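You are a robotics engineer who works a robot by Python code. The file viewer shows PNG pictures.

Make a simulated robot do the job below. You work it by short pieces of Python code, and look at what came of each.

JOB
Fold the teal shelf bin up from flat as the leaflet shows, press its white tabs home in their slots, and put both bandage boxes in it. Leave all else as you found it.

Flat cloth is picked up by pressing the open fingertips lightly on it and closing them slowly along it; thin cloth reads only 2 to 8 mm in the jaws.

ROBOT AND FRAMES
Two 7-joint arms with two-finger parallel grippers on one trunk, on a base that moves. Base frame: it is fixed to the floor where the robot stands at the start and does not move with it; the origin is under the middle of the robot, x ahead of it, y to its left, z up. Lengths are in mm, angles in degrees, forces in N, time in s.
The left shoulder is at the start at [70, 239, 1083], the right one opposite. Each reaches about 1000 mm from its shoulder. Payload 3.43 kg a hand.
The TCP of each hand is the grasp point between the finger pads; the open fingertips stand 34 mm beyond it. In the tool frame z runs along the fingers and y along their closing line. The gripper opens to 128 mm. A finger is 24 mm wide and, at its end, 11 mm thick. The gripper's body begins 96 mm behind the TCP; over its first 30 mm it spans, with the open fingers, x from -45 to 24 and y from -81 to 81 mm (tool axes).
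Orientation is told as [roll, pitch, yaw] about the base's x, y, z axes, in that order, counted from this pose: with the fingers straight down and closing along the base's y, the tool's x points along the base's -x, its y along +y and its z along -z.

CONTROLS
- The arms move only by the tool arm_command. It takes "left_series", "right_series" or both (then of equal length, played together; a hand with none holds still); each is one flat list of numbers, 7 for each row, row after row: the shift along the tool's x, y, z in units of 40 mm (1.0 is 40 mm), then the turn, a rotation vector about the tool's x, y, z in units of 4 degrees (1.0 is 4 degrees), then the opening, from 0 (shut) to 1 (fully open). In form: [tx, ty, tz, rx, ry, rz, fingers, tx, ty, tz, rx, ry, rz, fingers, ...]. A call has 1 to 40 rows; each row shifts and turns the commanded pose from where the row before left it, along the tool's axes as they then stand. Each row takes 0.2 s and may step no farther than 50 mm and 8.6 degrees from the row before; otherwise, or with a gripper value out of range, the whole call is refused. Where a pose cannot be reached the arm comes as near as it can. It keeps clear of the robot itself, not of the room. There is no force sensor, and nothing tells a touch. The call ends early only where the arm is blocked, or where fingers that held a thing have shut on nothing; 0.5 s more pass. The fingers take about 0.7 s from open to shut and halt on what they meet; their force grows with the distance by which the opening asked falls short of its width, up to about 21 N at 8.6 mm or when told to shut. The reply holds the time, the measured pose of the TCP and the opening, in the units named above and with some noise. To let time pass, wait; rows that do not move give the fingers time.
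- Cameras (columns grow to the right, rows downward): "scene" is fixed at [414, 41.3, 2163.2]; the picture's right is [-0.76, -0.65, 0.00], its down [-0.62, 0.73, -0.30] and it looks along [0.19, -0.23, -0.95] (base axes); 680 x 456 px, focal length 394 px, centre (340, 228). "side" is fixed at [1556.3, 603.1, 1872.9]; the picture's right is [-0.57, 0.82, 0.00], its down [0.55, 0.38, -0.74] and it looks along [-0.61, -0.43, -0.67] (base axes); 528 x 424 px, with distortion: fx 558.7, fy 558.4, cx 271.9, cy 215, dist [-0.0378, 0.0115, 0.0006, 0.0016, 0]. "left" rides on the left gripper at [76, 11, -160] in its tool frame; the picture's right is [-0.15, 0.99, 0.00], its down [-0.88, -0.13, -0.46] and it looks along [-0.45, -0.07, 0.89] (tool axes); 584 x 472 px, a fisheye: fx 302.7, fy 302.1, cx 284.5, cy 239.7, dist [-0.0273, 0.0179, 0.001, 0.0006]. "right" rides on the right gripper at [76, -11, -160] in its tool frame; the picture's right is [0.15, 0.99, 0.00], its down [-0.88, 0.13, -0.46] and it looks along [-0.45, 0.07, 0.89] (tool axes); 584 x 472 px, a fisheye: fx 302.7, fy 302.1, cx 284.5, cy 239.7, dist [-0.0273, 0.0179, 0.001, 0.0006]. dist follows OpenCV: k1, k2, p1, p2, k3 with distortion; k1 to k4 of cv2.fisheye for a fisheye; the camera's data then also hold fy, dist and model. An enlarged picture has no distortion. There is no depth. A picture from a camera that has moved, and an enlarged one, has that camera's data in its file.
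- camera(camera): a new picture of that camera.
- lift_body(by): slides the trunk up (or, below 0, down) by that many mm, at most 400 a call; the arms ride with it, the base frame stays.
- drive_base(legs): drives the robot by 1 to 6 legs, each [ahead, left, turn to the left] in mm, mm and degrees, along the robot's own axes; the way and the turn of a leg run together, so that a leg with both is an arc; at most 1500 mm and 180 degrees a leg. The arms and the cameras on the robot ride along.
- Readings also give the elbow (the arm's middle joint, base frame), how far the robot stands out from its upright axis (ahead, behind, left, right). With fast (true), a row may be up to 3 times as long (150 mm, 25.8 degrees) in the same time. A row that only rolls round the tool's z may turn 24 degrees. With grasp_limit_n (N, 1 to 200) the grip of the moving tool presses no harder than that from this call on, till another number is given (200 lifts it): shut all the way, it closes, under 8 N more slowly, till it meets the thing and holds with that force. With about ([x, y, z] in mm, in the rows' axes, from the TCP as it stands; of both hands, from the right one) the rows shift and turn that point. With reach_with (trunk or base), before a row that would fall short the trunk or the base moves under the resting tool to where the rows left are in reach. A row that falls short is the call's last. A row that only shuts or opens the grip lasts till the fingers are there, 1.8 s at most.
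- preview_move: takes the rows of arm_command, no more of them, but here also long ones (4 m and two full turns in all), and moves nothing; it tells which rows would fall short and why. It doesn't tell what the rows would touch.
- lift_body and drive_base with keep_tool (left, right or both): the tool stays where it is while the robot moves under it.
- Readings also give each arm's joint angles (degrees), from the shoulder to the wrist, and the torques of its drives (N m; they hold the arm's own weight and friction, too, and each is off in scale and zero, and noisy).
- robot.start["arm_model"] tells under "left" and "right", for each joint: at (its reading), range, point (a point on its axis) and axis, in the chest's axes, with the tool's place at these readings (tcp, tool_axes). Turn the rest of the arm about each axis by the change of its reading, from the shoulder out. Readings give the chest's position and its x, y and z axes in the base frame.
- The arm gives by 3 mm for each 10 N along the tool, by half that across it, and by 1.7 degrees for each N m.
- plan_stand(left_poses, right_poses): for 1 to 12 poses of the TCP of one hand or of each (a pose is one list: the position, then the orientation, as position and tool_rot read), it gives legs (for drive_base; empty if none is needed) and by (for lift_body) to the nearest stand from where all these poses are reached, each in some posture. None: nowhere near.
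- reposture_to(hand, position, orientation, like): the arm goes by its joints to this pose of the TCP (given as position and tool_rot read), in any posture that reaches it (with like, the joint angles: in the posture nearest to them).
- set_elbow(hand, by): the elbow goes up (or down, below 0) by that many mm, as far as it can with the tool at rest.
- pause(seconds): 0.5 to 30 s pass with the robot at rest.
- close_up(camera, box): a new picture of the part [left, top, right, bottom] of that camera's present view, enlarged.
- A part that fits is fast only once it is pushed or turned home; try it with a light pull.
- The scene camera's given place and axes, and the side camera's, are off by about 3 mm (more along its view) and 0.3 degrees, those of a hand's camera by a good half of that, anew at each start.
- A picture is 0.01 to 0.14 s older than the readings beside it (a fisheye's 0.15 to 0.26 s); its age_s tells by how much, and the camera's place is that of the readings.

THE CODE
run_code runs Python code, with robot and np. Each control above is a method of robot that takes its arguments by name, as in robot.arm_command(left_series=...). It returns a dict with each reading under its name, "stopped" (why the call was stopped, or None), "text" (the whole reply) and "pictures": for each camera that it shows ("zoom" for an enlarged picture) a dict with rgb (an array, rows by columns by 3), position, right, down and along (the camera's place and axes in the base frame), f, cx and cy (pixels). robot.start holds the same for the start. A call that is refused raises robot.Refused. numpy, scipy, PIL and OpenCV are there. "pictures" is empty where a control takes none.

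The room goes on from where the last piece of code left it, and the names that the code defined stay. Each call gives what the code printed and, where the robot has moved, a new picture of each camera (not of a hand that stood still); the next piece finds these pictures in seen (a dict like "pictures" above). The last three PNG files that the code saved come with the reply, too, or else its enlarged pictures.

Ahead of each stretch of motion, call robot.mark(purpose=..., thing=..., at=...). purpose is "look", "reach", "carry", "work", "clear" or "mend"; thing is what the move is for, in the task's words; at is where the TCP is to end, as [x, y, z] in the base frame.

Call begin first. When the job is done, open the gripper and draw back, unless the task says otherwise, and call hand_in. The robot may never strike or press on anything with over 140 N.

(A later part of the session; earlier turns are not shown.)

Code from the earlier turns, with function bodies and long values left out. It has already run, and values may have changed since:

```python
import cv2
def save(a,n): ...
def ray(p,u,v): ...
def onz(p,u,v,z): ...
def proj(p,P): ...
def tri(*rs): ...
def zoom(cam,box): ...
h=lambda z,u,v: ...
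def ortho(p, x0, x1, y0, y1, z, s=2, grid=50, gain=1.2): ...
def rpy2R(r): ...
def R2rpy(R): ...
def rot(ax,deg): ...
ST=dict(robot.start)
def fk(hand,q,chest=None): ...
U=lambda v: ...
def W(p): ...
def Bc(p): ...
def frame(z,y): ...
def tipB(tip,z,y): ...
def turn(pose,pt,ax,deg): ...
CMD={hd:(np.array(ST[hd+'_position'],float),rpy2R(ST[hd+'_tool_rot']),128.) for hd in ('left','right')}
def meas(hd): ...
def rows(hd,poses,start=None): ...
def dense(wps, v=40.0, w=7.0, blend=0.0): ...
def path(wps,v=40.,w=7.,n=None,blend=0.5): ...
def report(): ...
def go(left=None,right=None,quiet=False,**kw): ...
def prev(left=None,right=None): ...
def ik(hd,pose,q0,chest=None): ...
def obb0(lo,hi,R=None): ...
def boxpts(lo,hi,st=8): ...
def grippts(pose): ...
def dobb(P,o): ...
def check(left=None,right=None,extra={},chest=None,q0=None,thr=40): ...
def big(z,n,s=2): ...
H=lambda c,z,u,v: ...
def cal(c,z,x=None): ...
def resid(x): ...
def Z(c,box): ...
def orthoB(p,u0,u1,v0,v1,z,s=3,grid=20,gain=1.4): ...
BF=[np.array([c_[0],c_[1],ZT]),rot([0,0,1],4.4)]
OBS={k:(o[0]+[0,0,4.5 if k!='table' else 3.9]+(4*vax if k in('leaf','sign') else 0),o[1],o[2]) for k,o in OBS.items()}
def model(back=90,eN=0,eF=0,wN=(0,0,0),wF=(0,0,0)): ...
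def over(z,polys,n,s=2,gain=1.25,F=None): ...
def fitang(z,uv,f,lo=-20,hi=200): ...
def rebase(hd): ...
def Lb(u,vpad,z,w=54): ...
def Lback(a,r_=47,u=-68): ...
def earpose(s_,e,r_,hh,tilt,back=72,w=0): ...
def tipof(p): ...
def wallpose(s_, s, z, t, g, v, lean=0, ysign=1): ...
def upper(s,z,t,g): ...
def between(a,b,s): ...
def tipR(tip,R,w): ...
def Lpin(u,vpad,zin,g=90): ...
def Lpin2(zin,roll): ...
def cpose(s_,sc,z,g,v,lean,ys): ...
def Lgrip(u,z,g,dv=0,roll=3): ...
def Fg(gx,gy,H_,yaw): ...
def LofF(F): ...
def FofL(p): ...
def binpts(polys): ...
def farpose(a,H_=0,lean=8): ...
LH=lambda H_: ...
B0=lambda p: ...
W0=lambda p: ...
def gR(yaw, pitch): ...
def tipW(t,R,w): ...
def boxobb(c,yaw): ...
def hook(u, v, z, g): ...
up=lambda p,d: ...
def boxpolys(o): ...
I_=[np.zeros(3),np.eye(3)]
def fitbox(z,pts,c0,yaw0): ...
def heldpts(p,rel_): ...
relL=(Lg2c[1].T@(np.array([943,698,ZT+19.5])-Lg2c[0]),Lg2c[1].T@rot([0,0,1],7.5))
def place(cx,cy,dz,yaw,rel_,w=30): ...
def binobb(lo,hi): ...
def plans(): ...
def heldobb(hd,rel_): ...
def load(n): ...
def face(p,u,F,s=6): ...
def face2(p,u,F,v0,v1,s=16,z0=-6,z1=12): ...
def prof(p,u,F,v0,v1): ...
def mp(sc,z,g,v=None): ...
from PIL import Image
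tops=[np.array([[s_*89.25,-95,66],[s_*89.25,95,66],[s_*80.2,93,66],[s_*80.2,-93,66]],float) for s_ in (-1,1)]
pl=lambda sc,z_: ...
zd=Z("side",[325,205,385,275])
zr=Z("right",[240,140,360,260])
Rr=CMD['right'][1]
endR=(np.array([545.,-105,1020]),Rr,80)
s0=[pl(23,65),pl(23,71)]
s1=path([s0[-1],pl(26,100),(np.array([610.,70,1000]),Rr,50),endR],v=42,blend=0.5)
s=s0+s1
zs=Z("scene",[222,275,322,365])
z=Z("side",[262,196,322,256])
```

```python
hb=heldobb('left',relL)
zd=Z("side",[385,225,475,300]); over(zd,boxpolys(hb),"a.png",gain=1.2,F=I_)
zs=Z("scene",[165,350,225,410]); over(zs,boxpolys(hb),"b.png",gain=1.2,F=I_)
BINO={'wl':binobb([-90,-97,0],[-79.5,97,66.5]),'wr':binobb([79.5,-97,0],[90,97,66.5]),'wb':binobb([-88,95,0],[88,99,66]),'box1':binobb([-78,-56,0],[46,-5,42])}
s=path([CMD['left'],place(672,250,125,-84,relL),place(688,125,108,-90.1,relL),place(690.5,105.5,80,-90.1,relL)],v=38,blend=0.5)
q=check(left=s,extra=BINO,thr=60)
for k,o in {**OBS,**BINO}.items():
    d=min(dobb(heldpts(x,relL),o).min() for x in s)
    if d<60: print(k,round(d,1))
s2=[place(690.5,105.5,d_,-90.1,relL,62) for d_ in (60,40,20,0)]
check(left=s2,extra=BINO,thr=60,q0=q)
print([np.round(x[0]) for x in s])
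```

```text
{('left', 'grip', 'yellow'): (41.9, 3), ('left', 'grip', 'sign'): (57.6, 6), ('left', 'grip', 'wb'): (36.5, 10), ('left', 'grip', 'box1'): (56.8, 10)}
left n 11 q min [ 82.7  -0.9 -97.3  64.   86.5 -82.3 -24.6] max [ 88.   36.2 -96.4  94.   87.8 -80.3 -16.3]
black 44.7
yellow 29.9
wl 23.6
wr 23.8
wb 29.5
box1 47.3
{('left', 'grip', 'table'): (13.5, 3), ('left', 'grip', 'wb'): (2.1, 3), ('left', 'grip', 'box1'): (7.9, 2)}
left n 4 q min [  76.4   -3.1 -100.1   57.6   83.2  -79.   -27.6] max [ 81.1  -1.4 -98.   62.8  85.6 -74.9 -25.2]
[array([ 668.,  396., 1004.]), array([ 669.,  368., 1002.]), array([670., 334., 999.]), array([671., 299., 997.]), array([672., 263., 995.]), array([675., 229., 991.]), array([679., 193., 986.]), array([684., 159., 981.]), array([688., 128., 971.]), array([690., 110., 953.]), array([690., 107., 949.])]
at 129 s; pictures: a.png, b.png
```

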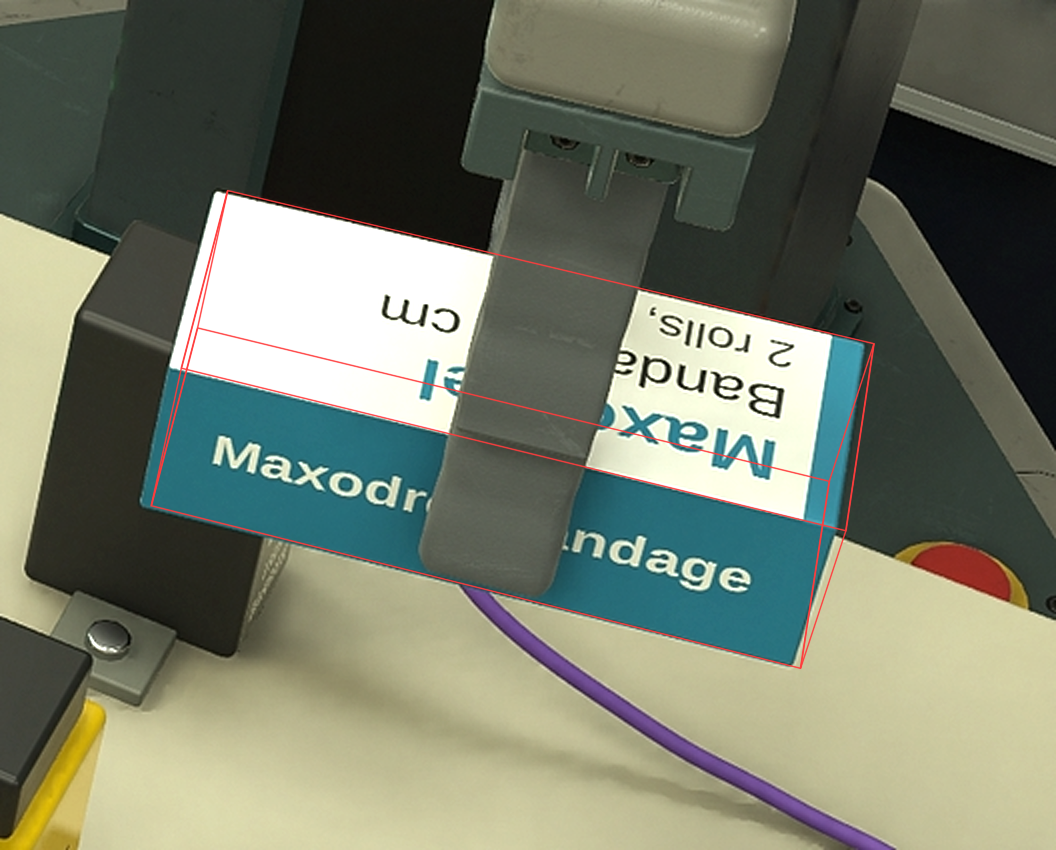

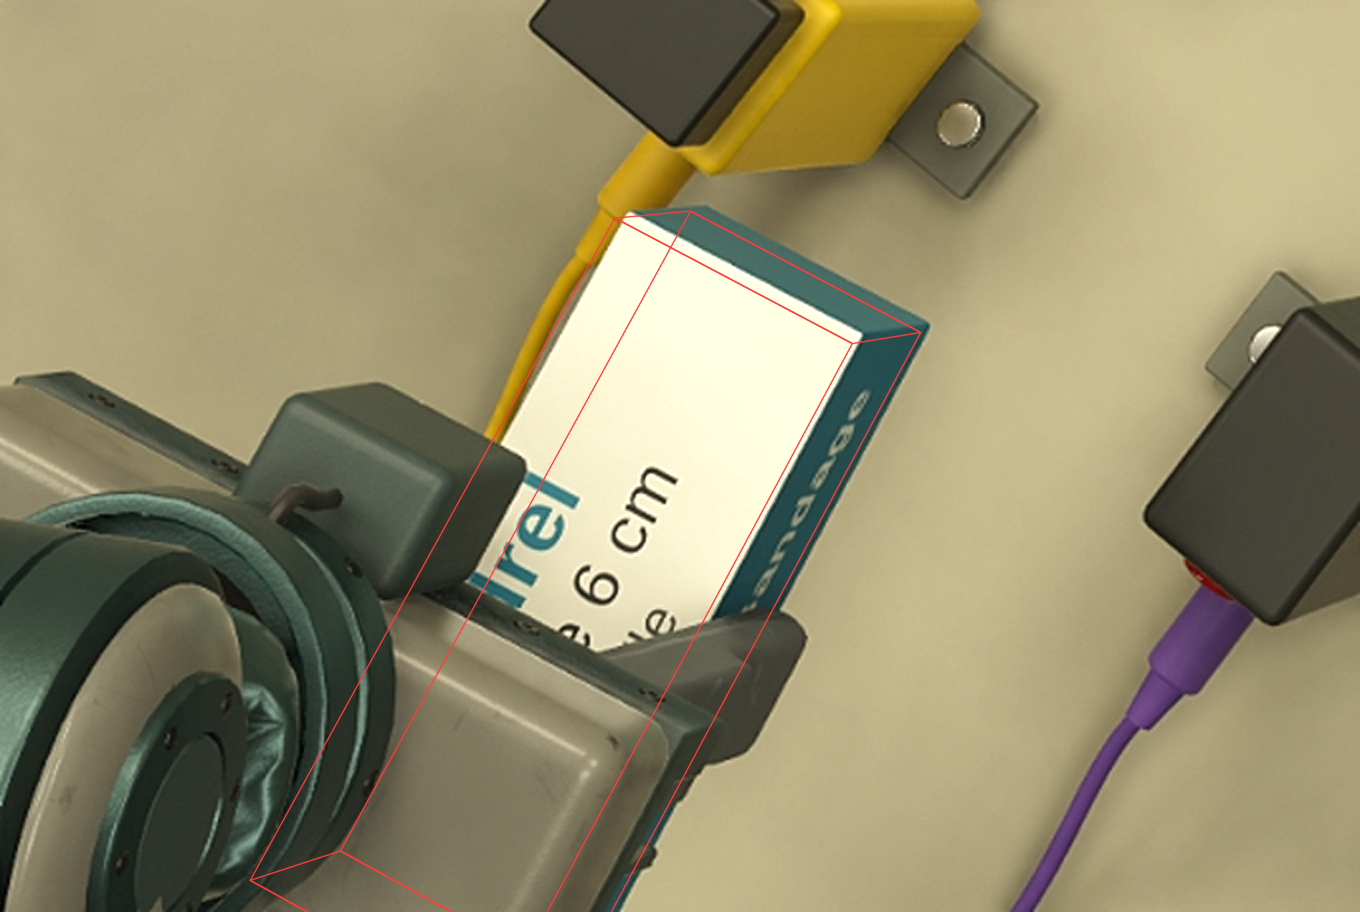

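```python
s=path([CMD['left'],place(672,250,128,-84,relL),place(686,122,112,-90.1,relL),place(688,106,84,-90.1,relL),place(688,106,45,-90.1,relL)],v=36,blend=0.45)
q=check(left=s,extra=BINO,thr=60)
dm={k:round(min(dobb(heldpts(x,relL),o).min() for x in s),1) for k,o in {**OBS,**BINO}.items()}
print({k:v for k,v in dm.items() if v<60})
assert min(dm.values())>12
robot.mark(purpose="carry",thing="second bandage box",at=[float(x) for x in place(688,106,0.5,-90.1,relL)[0]])
r=go(left=s)
hb=heldobb('left',relL); print(Bc(hb[0]))
zd=Z("side",[262,196,332,266]); over(zd,boxpolys(hb),"a.png",gain=1.4,F=I_)
zs=Z("scene",[222,275,322,365]); over(zs,boxpolys(hb),"b.png",gain=1.4,F=I_)
zr=Z("right",[390,200,490,315]); over(zr,boxpolys(hb),"c.png",gain=1.1,F=I_)
```

```text
{('left', 'grip', 'table'): (58.5, 11), ('left', 'grip', 'yellow'): (43.2, 2), ('left', 'grip', 'sign'): (58.7, 4), ('left', 'grip', 'wb'): (26.6, 11), ('left', 'grip', 'box1'): (27.0, 11)}
left n 12 q min [ 80.   -1.4 -98.6  62.5  84.9 -82.5 -25.1] max [ 88.   36.  -96.3  94.   87.8 -77.9 -16.3]
{'table': np.float64(47.5), 'black': np.float64(47.4), 'yellow': np.float64(30.5), 'wl': np.float64(16.9), 'wr': np.float64(18.1), 'wb': np.float64(27.0), 'box1': np.float64(22.7)}
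left pos [690.4 107.6 911.3] rpy [0.1, -0.3, -89.8] w 50.1 | err [ 2.5  0.6 -2.6] [-0.3 -0.1  0.3] | tipB [-2.  45.  55.9]
   q [79.5, -0.9, -97.9, 63.5, 83.7, -78.1, -24.3] tau [31.08, -1.07, 4.68, 0.22, -0.17, 0.11, 0.05] elbow [519.1, 394.4, 1222.0]
right pos [ 543.9 -103.6 1015.5] rpy [0.1, -8.3, -0.1] w 78.8 | err [-1.1  1.4 -4.5] [ 0.1 -0.3  0. ] | tipB [209.2 -96.3 160.5]
   q [109.2, 55.8, -124.0, 126.5, 79.6, -66.2, 71.4] tau [17.55, -3.19, 8.3, 0.05, -0.3, 0.06, 0.01] elbow [354.5, -381.5, 1370.4]
t 132.5 chest [35.4, 192.5, 1303.3] stopped None
[-1.1 45.  64.4]
at 133 s; pictures: scene, left, side, a.png, b.png, c.png
```

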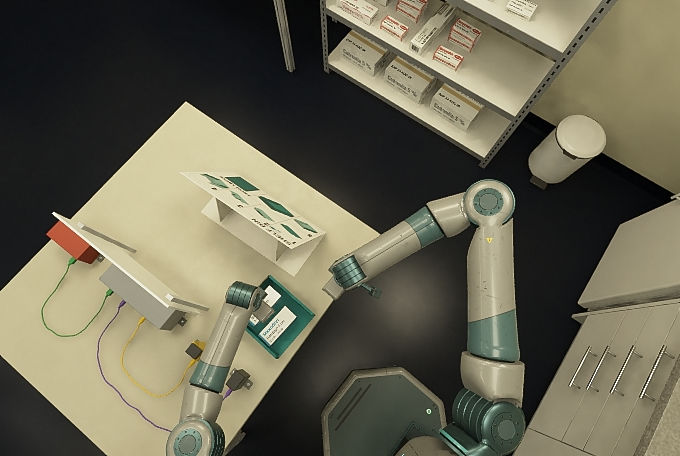

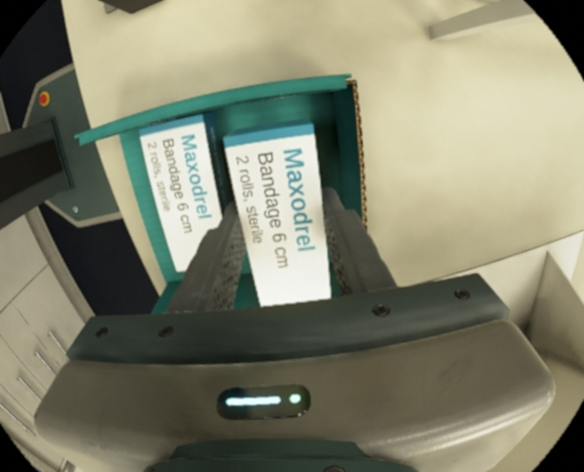

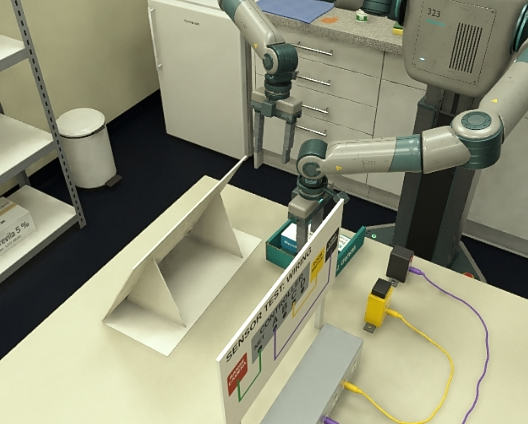

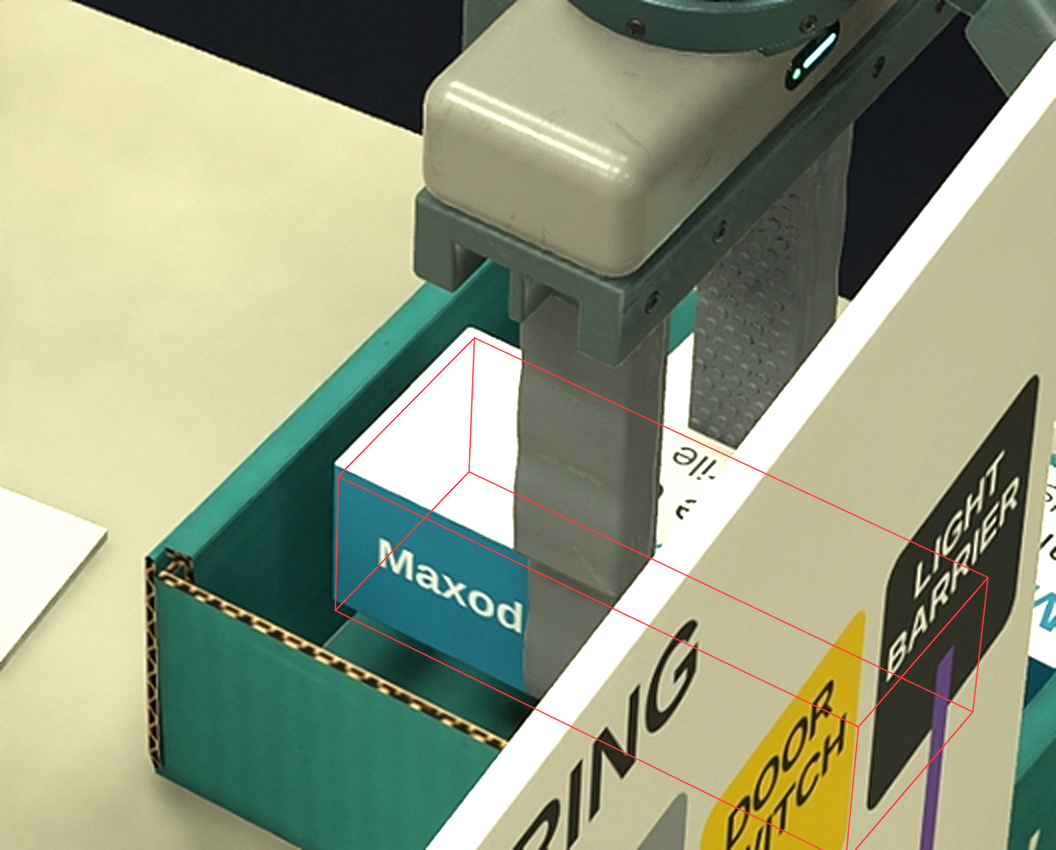

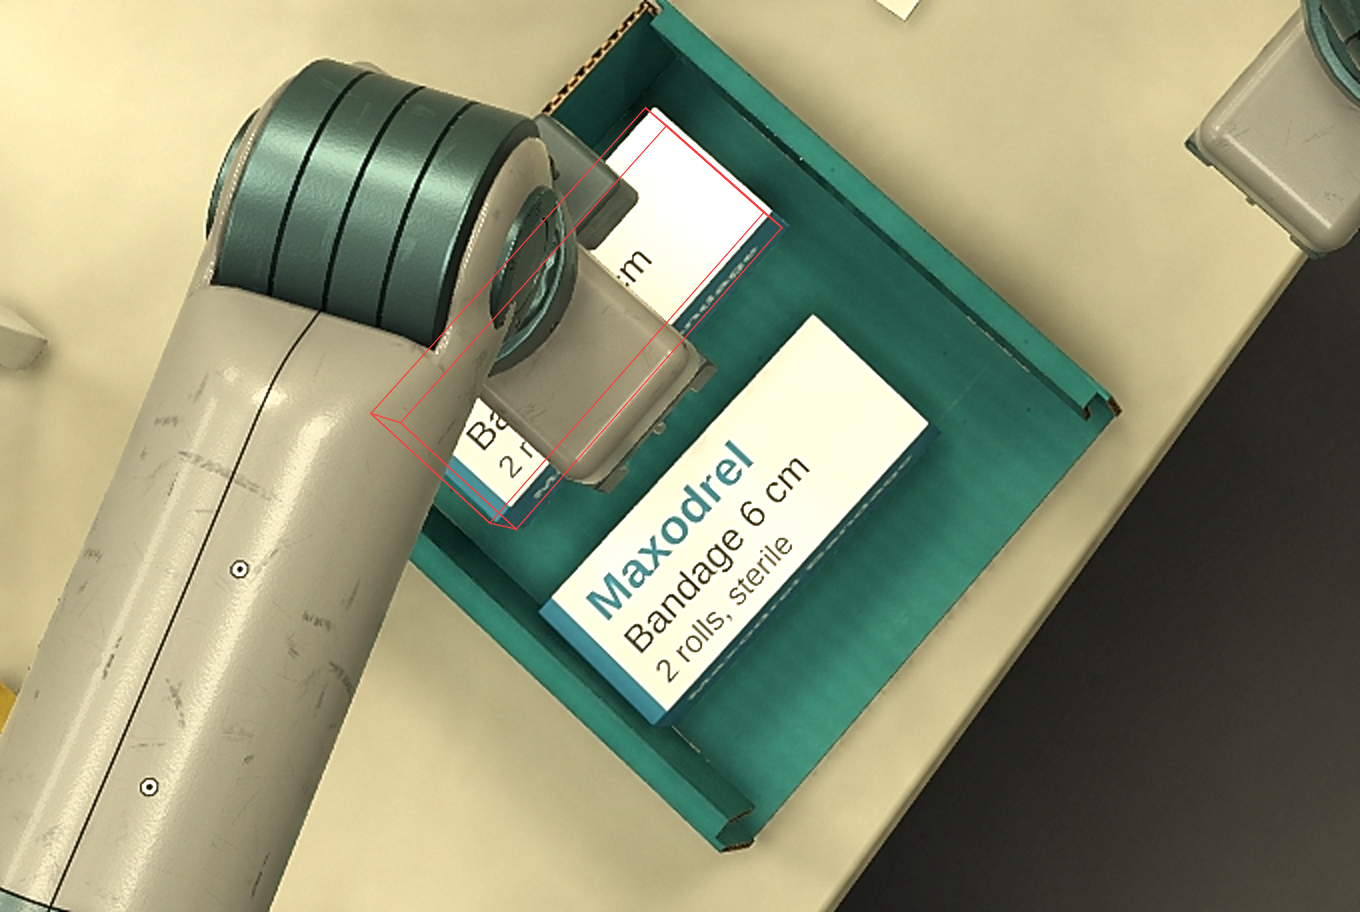

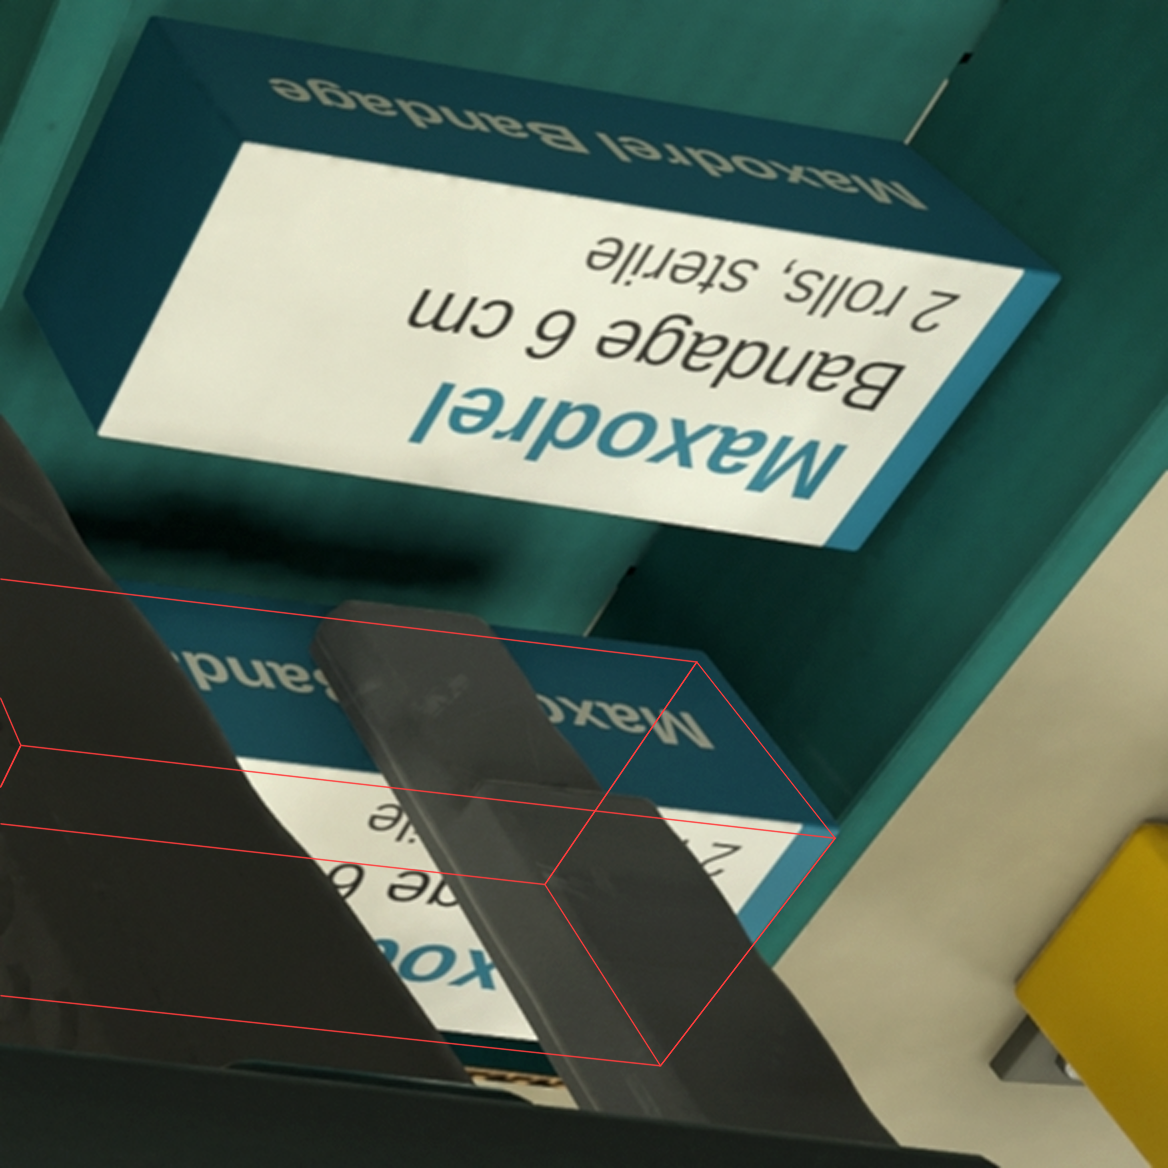

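```python
print(zd['rgb'].shape, zs['rgb'].shape, z['rgb'].shape)
def tri2(a,pa,b,pb):
    from scipy.optimize import least_squares
    f=lambda X: np.r_[proj(a,X[None])[0]-np.array(pa)/2,proj(b,X[None])[0]-np.array(pb)/2]
    r_=least_squares(f,W(np.array([0,0,40.])));return Bc(r_.x),np.round(r_.fun,1)
print(tri2(zd,(470,327),zs,(771,213)),tri2(zd,(335,464),zs,(654,107)))
print(tri2(z,(822,358),zs,(929,424)),tri2(z,(669,511),zs,(813,314)))
```

```text
(425, 528, 3) (456, 680, 3) (425, 528, 3)
(array([62.8, 18. , 84.7]), array([ 0.7,  0.1,  0.2, -1. ])) (array([62.8, 68.7, 84.8]), array([ 0.2,  0. ,  0.1, -0.3]))
(array([ 46.4, -57.9,  42.2]), array([ 0.3,  0. ,  0.1, -0.5])) (array([47.5, -6.2, 42.1]), array([ 0.1,  0. ,  0. , -0.1]))
at 133 s; pictures: none, as the robot has not moved
```

```python
P_=lambda d_,w_=30: place(688.5,106,d_,-90.1,relL,w_)
s=[P_(d_) for d_ in (38,26,15,8,4.2,2.8)]
r=go(left=s)
zd=Z("side",[262,196,332,266]); big(zd,"a.png")
robot.mark(purpose="clear",thing="second bandage box",at=[float(x) for x in P_(100)[0]])
r=go(left=[P_(2.8,48),P_(2.8,55),P_(2.8,60)])
zd=Z("side",[262,196,332,266]); big(zd,"b.png")
zs=Z("scene",[222,275,322,365]); over(zs,tops,"c.png",gain=1.4)
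```

```text
left pos [689.5 108.6 871.9] rpy [0.1, -0.3, -89.8] w 50.1 | err [1.1 1.6 0.2] [-0.3 -0.1  0.3] | tipB [-3.  44.1 16.5]
   q [76.7, -1.9, -99.8, 60.4, 82.5, -75.0, -25.6] tau [28.97, -2.0, 4.01, 0.41, -0.18, 0.19, 0.02] elbow [512.7, 390.1, 1203.2]
right pos [ 544.  -103.5 1015.4] rpy [0.1, -8.3, 0.0] w 78.8 | err [-1.   1.5 -4.6] [ 0.1 -0.3  0.1] | tipB [209.1 -96.2 160.4]
   q [109.2, 55.8, -124.1, 126.5, 79.6, -66.2, 71.4] tau [16.49, -4.89, 9.27, 0.19, -0.24, 0.07, 0.02] elbow [354.5, -381.5, 1370.4]
t 134.1 chest [35.4, 192.5, 1303.7] stopped None
left pos [689.1 108.3 871.9] rpy [-0.1, 0.0, -89.8] w 59.5 | err [0.7 1.3 0.2] [-0.   0.1  0.3] | tipB [-2.9 43.5 16.5]
   q [76.6, -2.1, -99.8, 60.2, 82.6, -75.3, -25.8] tau [29.46, -1.71, 4.45, -0.21, -0.12, 0.15, 0.01] elbow [513.7, 385.8, 1199.4]
right pos [ 544.  -103.6 1015.4] rpy [0.2, -8.3, 0.0] w 78.8 | err [-1.   1.4 -4.6] [ 0.2 -0.3  0.1] | tipB [209.1 -96.2 160.4]
   q [109.2, 55.8, -124.1, 126.5, 79.6, -66.2, 71.4] tau [16.51, -4.2, 8.5, -0.64, -0.36, 0.12, 0.07] elbow [354.5, -381.5, 1370.4]
t 135.2 chest [35.3, 192.4, 1303.7] stopped None
at 135 s; pictures: scene, left, side, a.png, b.png, c.png
```

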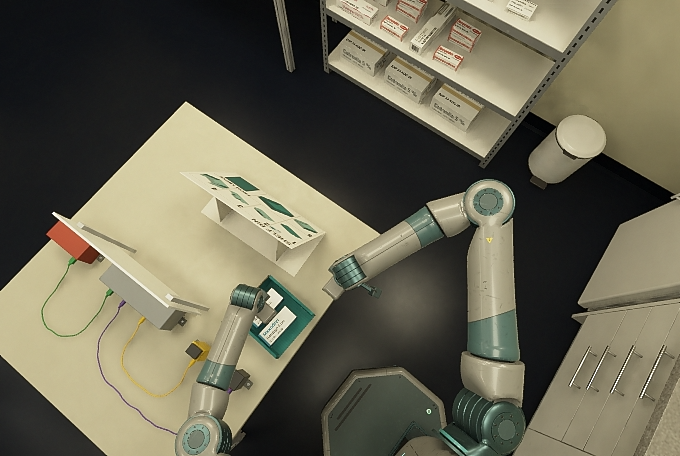

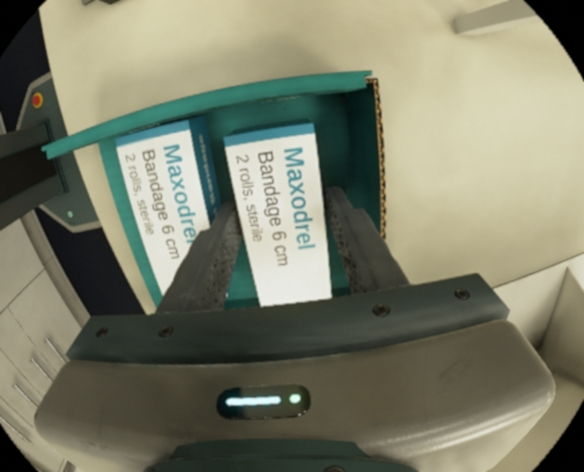

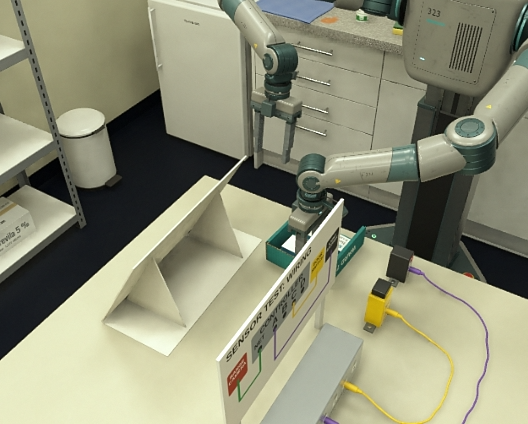

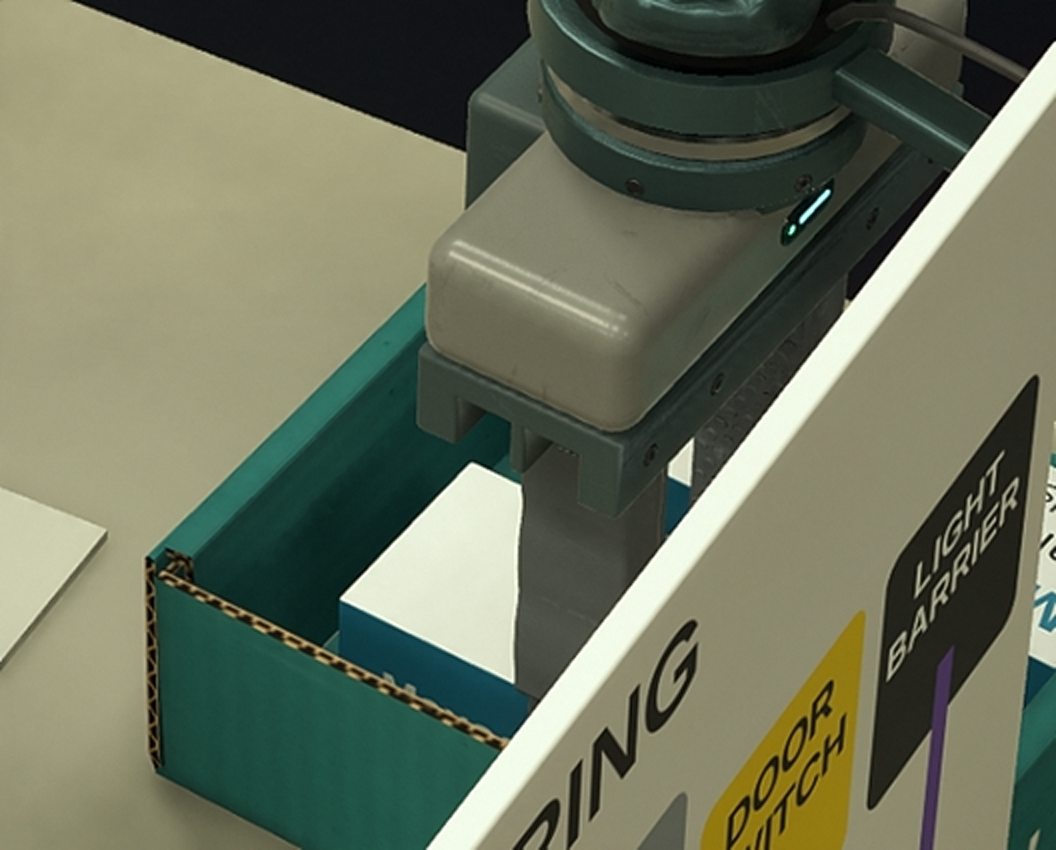

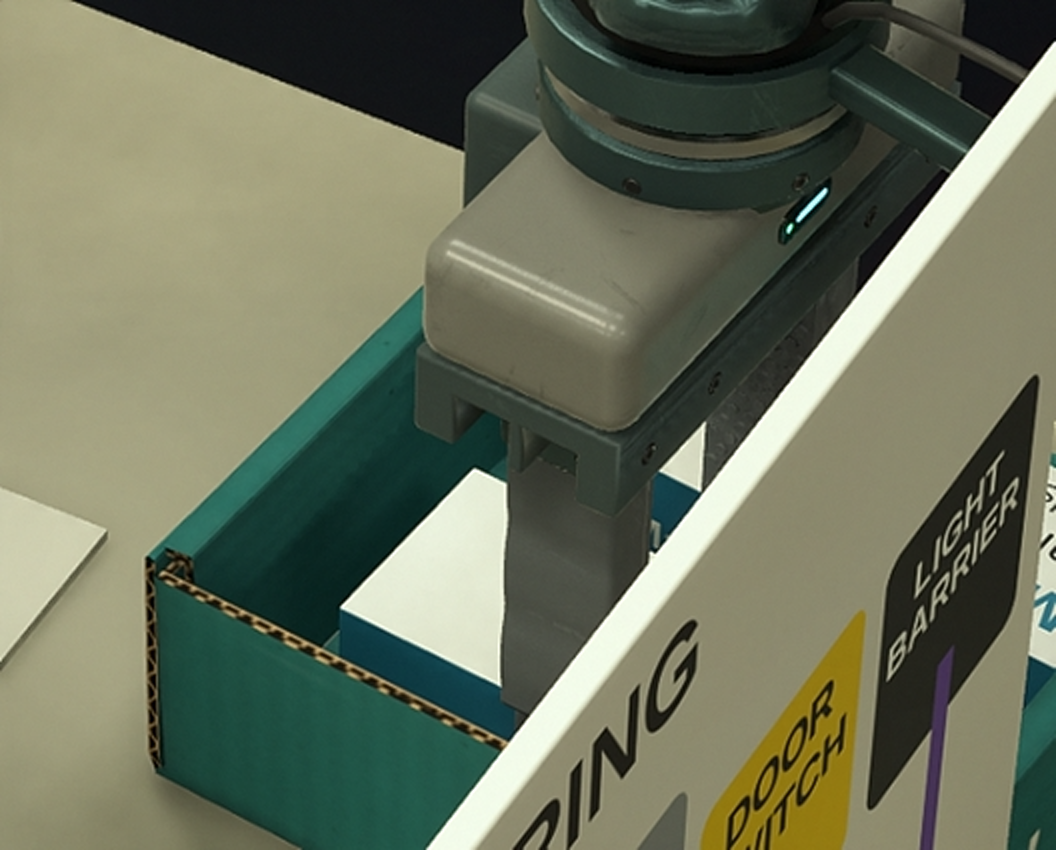

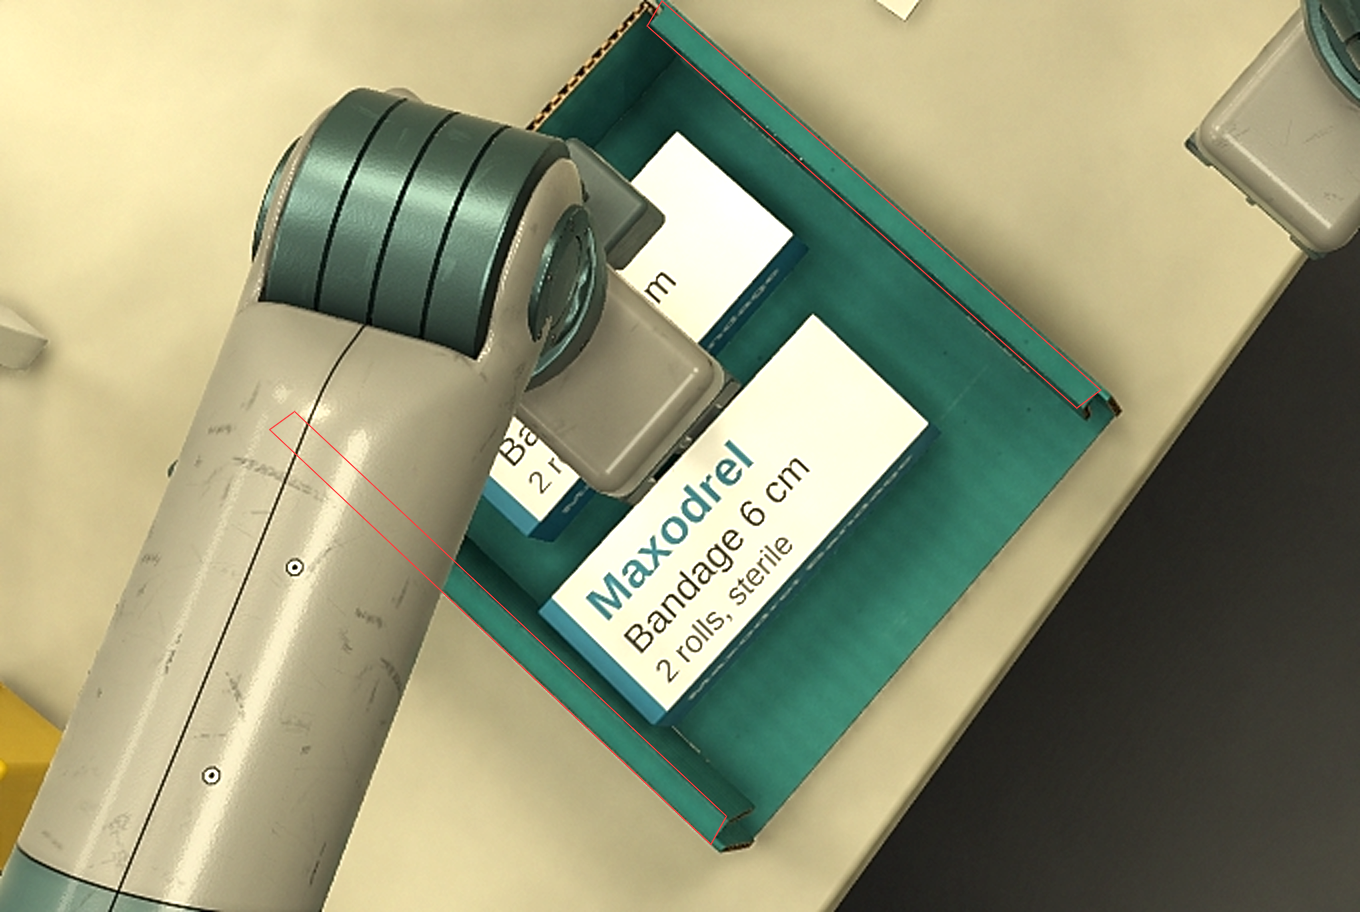

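```python
BINO['box2']=binobb([-62,18,0],[63,69,42])
s0=[P_(10,60),P_(26,60),P_(50,60)]
Rl=CMD['left'][1]
endL=(np.array([570.,280,1050]),Rl,100)
s1=path([s0[-1],P_(100,60),(np.array([655.,150,1020]),Rl,80),endL],v=38,blend=0.5)[1:]
s=s0+s1
for x in s: print(Bc(x[0]+34*x[1][:,2]),round(x[2]))
q=check(left=s,extra=BINO,thr=60)
st=np.linalg.norm(np.diff([CMD['left'][0]]+[x[0] for x in s],axis=0),axis=1); print(st)
assert st.max()<50
robot.mark(purpose="clear",thing="teal shelf bin",at=[float(x) for x in endL[0]])
r=go(left=s)
print(prof(Z("side",[280,222,320,254]),79.5,BF,-62,-42))
zs=Z("scene",[222,270,322,365]); big(zs,"a.png")
z=Z("side",[262,196,322,256]); big(z,"b.png")
zr=Z("right",[390,180,520,315]); big(zr,"c.png")
```

```text
[-1.6 42.9 23.5] 60
[-1.6 42.9 39.5] 60
[-1.6 42.9 63.5] 60
[-2.4 42.3 96.4] 60
[-13.6  33.6 126.8] 66
[-33.9  17.9 151. ] 75
[-58.6   0.3 167.1] 82
[-87.6 -18.9 174.6] 87
[-117.   -38.1  181.3] 91
[-146.9  -57.8  188.2] 96
[-169.6  -72.7  193.5] 99
[-174.4  -75.8  194.6] 100
{('left', 'grip', 'table'): (23.5, 0), ('left', 'grip', 'wb'): (5.3, 0), ('left', 'grip', 'box1'): (6.9, 0), ('left', 'grip', 'box2'): (3.9, 0)}
left n 12 q min [ 76.9  -2.3 -99.5  59.5  83.  -86.  -26.6] max [ 91.   28.4 -94.3 110.8  89.5 -75.6  -8. ]
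[ 7.2 16.  24.  33.  33.4 35.3 34.4 35.5 35.7 36.5 27.7  5.8]
left pos [ 571.2  280.5 1050.1] rpy [0.1, 0.1, -89.8] w 98.8 | err [1.2 0.5 0.1] [ 0.1 -0.1  0.3] | tipB [-175.   -74.5  194.7]
   q [91.3, 28.3, -94.0, 111.4, 89.4, -86.6, -6.9] tau [26.15, 1.31, 5.99, 0.17, -0.04, 0.04, -0.06] elbow [491.1, 610.1, 1309.0]
right pos [ 544.1 -103.5 1015.4] rpy [0.2, -8.2, -0.1] w 78.8 | err [-0.9  1.5 -4.6] [ 0.2 -0.2  0. ] | tipB [209.  -96.2 160.3]
   q [109.2, 55.9, -124.1, 126.4, 79.7, -66.2, 71.1] tau [16.48, -4.65, 8.49, -0.07, -0.37, -0.03, 0.0] elbow [356.7, -385.4, 1369.9]
t 138.1 chest [35.0, 192.8, 1302.7] stopped None
{'z': np.float64(3.31), 'lin': np.float64(4.3), 'peak': np.float64(4.17), 'gam': np.float64(1.47), 'gpeak': np.float64(1.13)}
at 138 s; pictures: scene, left, side, a.png, b.png, c.png
```

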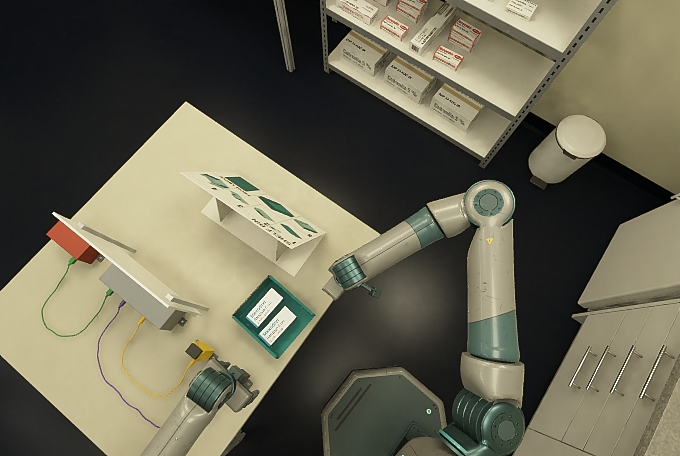

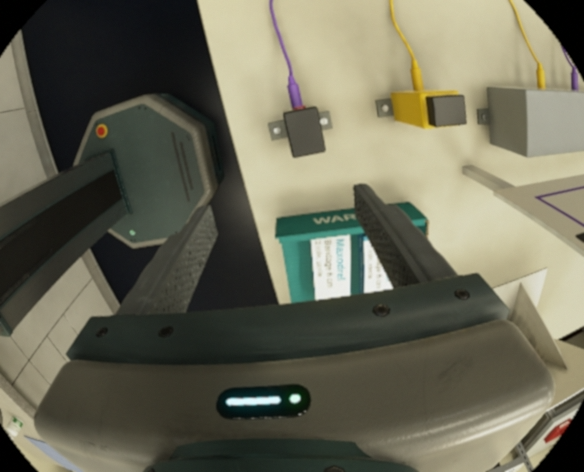

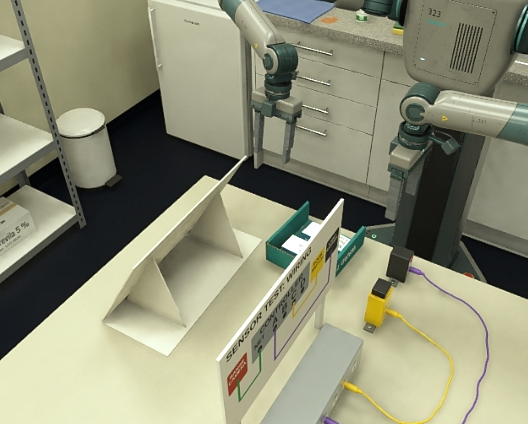

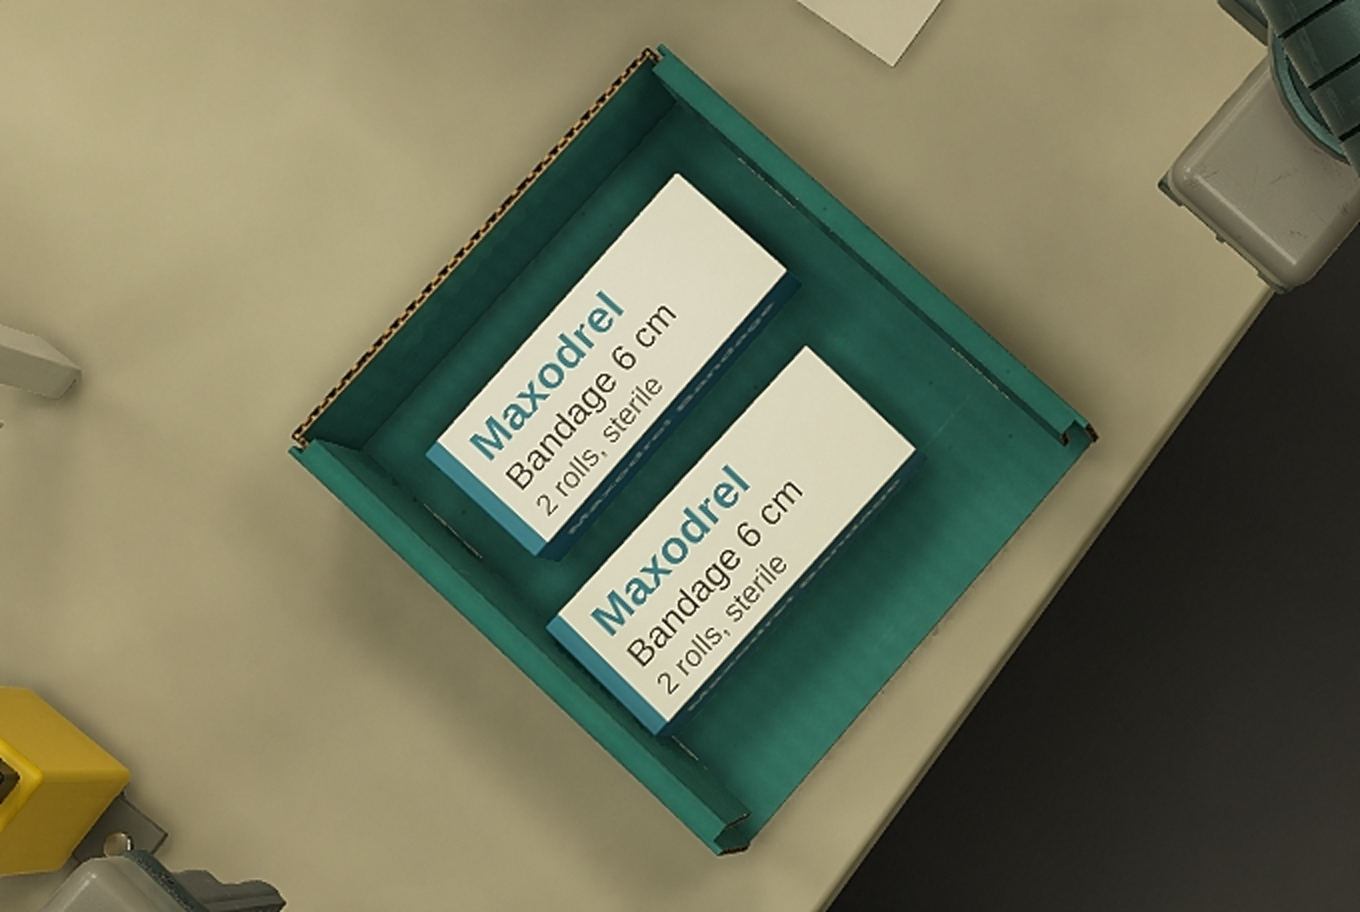

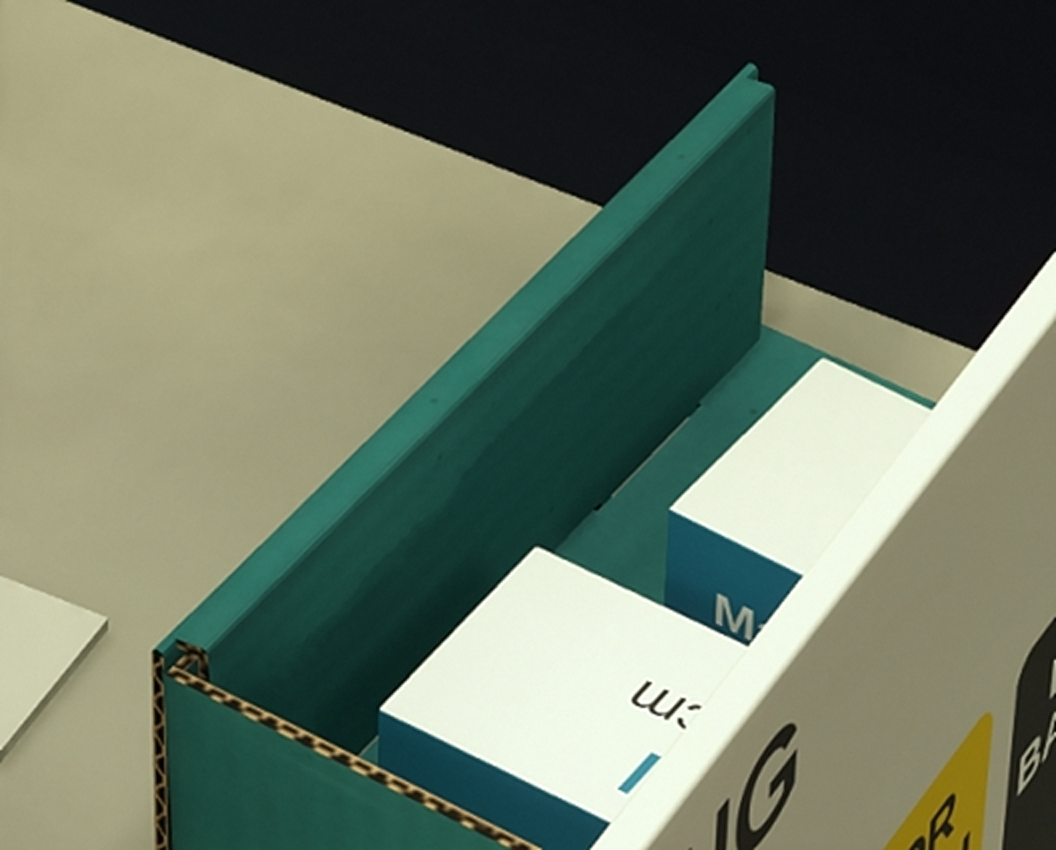

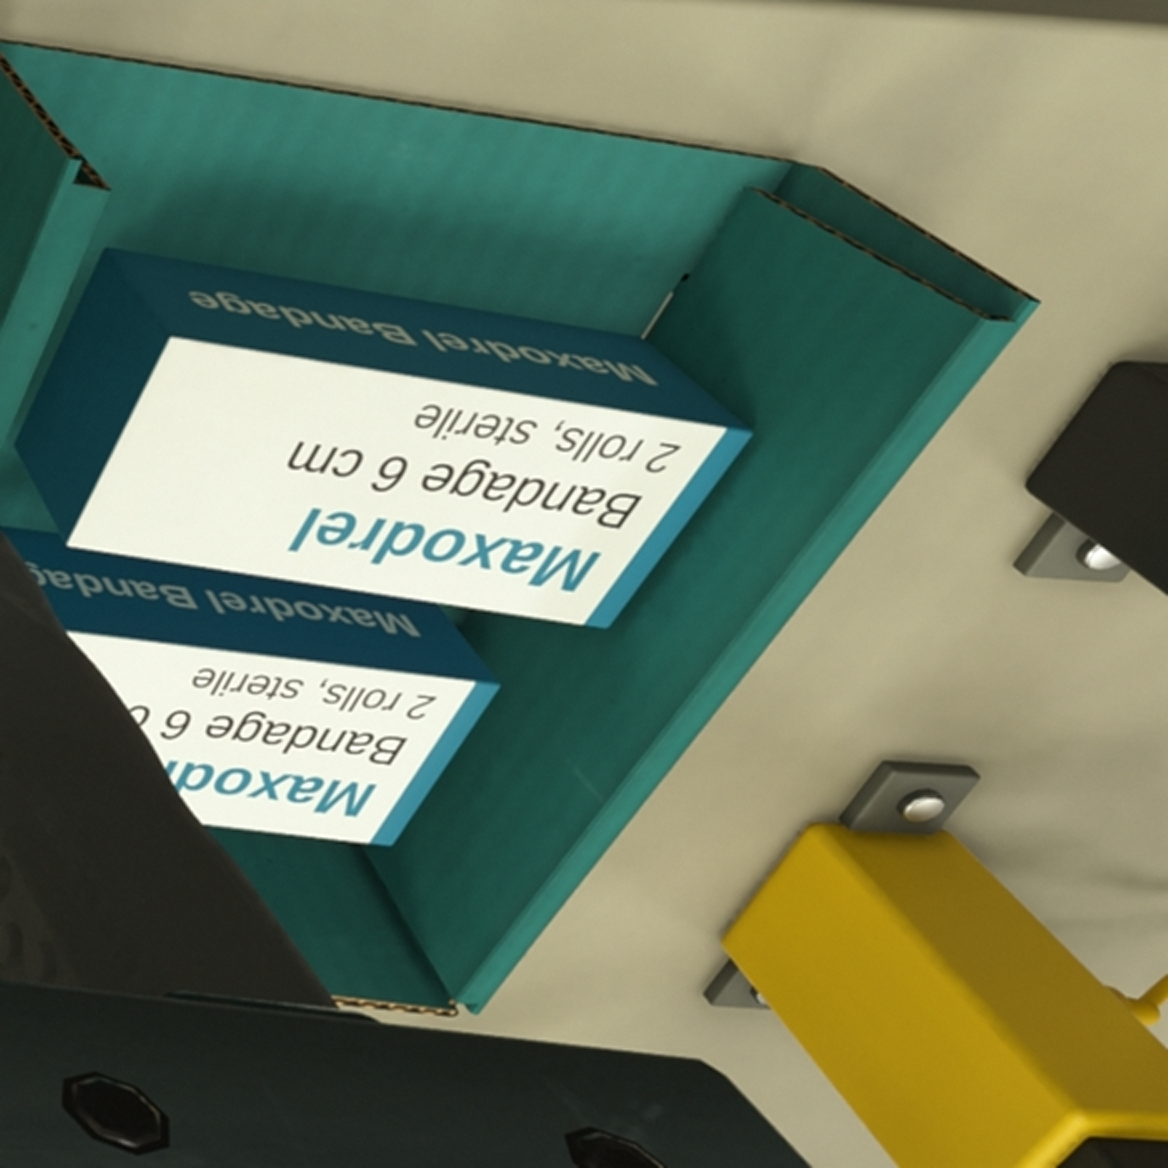

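```python
r=robot.pause(seconds=6); ST.update(r)
print(prof(Z("side",[280,222,320,254]),79.5,BF,-62,-42))
zs=Z("scene",[222,270,322,365]); big(zs,"a.png")
for c,n in (("scene","b.png"),("side","c.png")):
    a=robot.start['pictures'][c]['rgb']; b=robot.camera(camera=c)['pictures'][c]['rgb']
    af=cv2.GaussianBlur(a.astype(np.float32),(0,0),0.8); bf=cv2.GaussianBlur(b.astype(np.float32),(0,0),0.8)
    bf*=np.median((af+5)/(bf+5))
    d=np.clip(np.abs(af-bf)*4,0,255).astype(np.uint8)
    Image.fromarray(np.r_[np.concatenate([a,b],1),np.concatenate([d,np.zeros_like(d)],1)]).save(n)
```

```text
{'z': np.float64(3.31), 'lin': np.float64(4.33), 'peak': np.float64(4.19), 'gam': np.float64(1.47), 'gpeak': np.float64(1.14)}
at 144 s; pictures: scene, side, a.png, b.png, c.png
```

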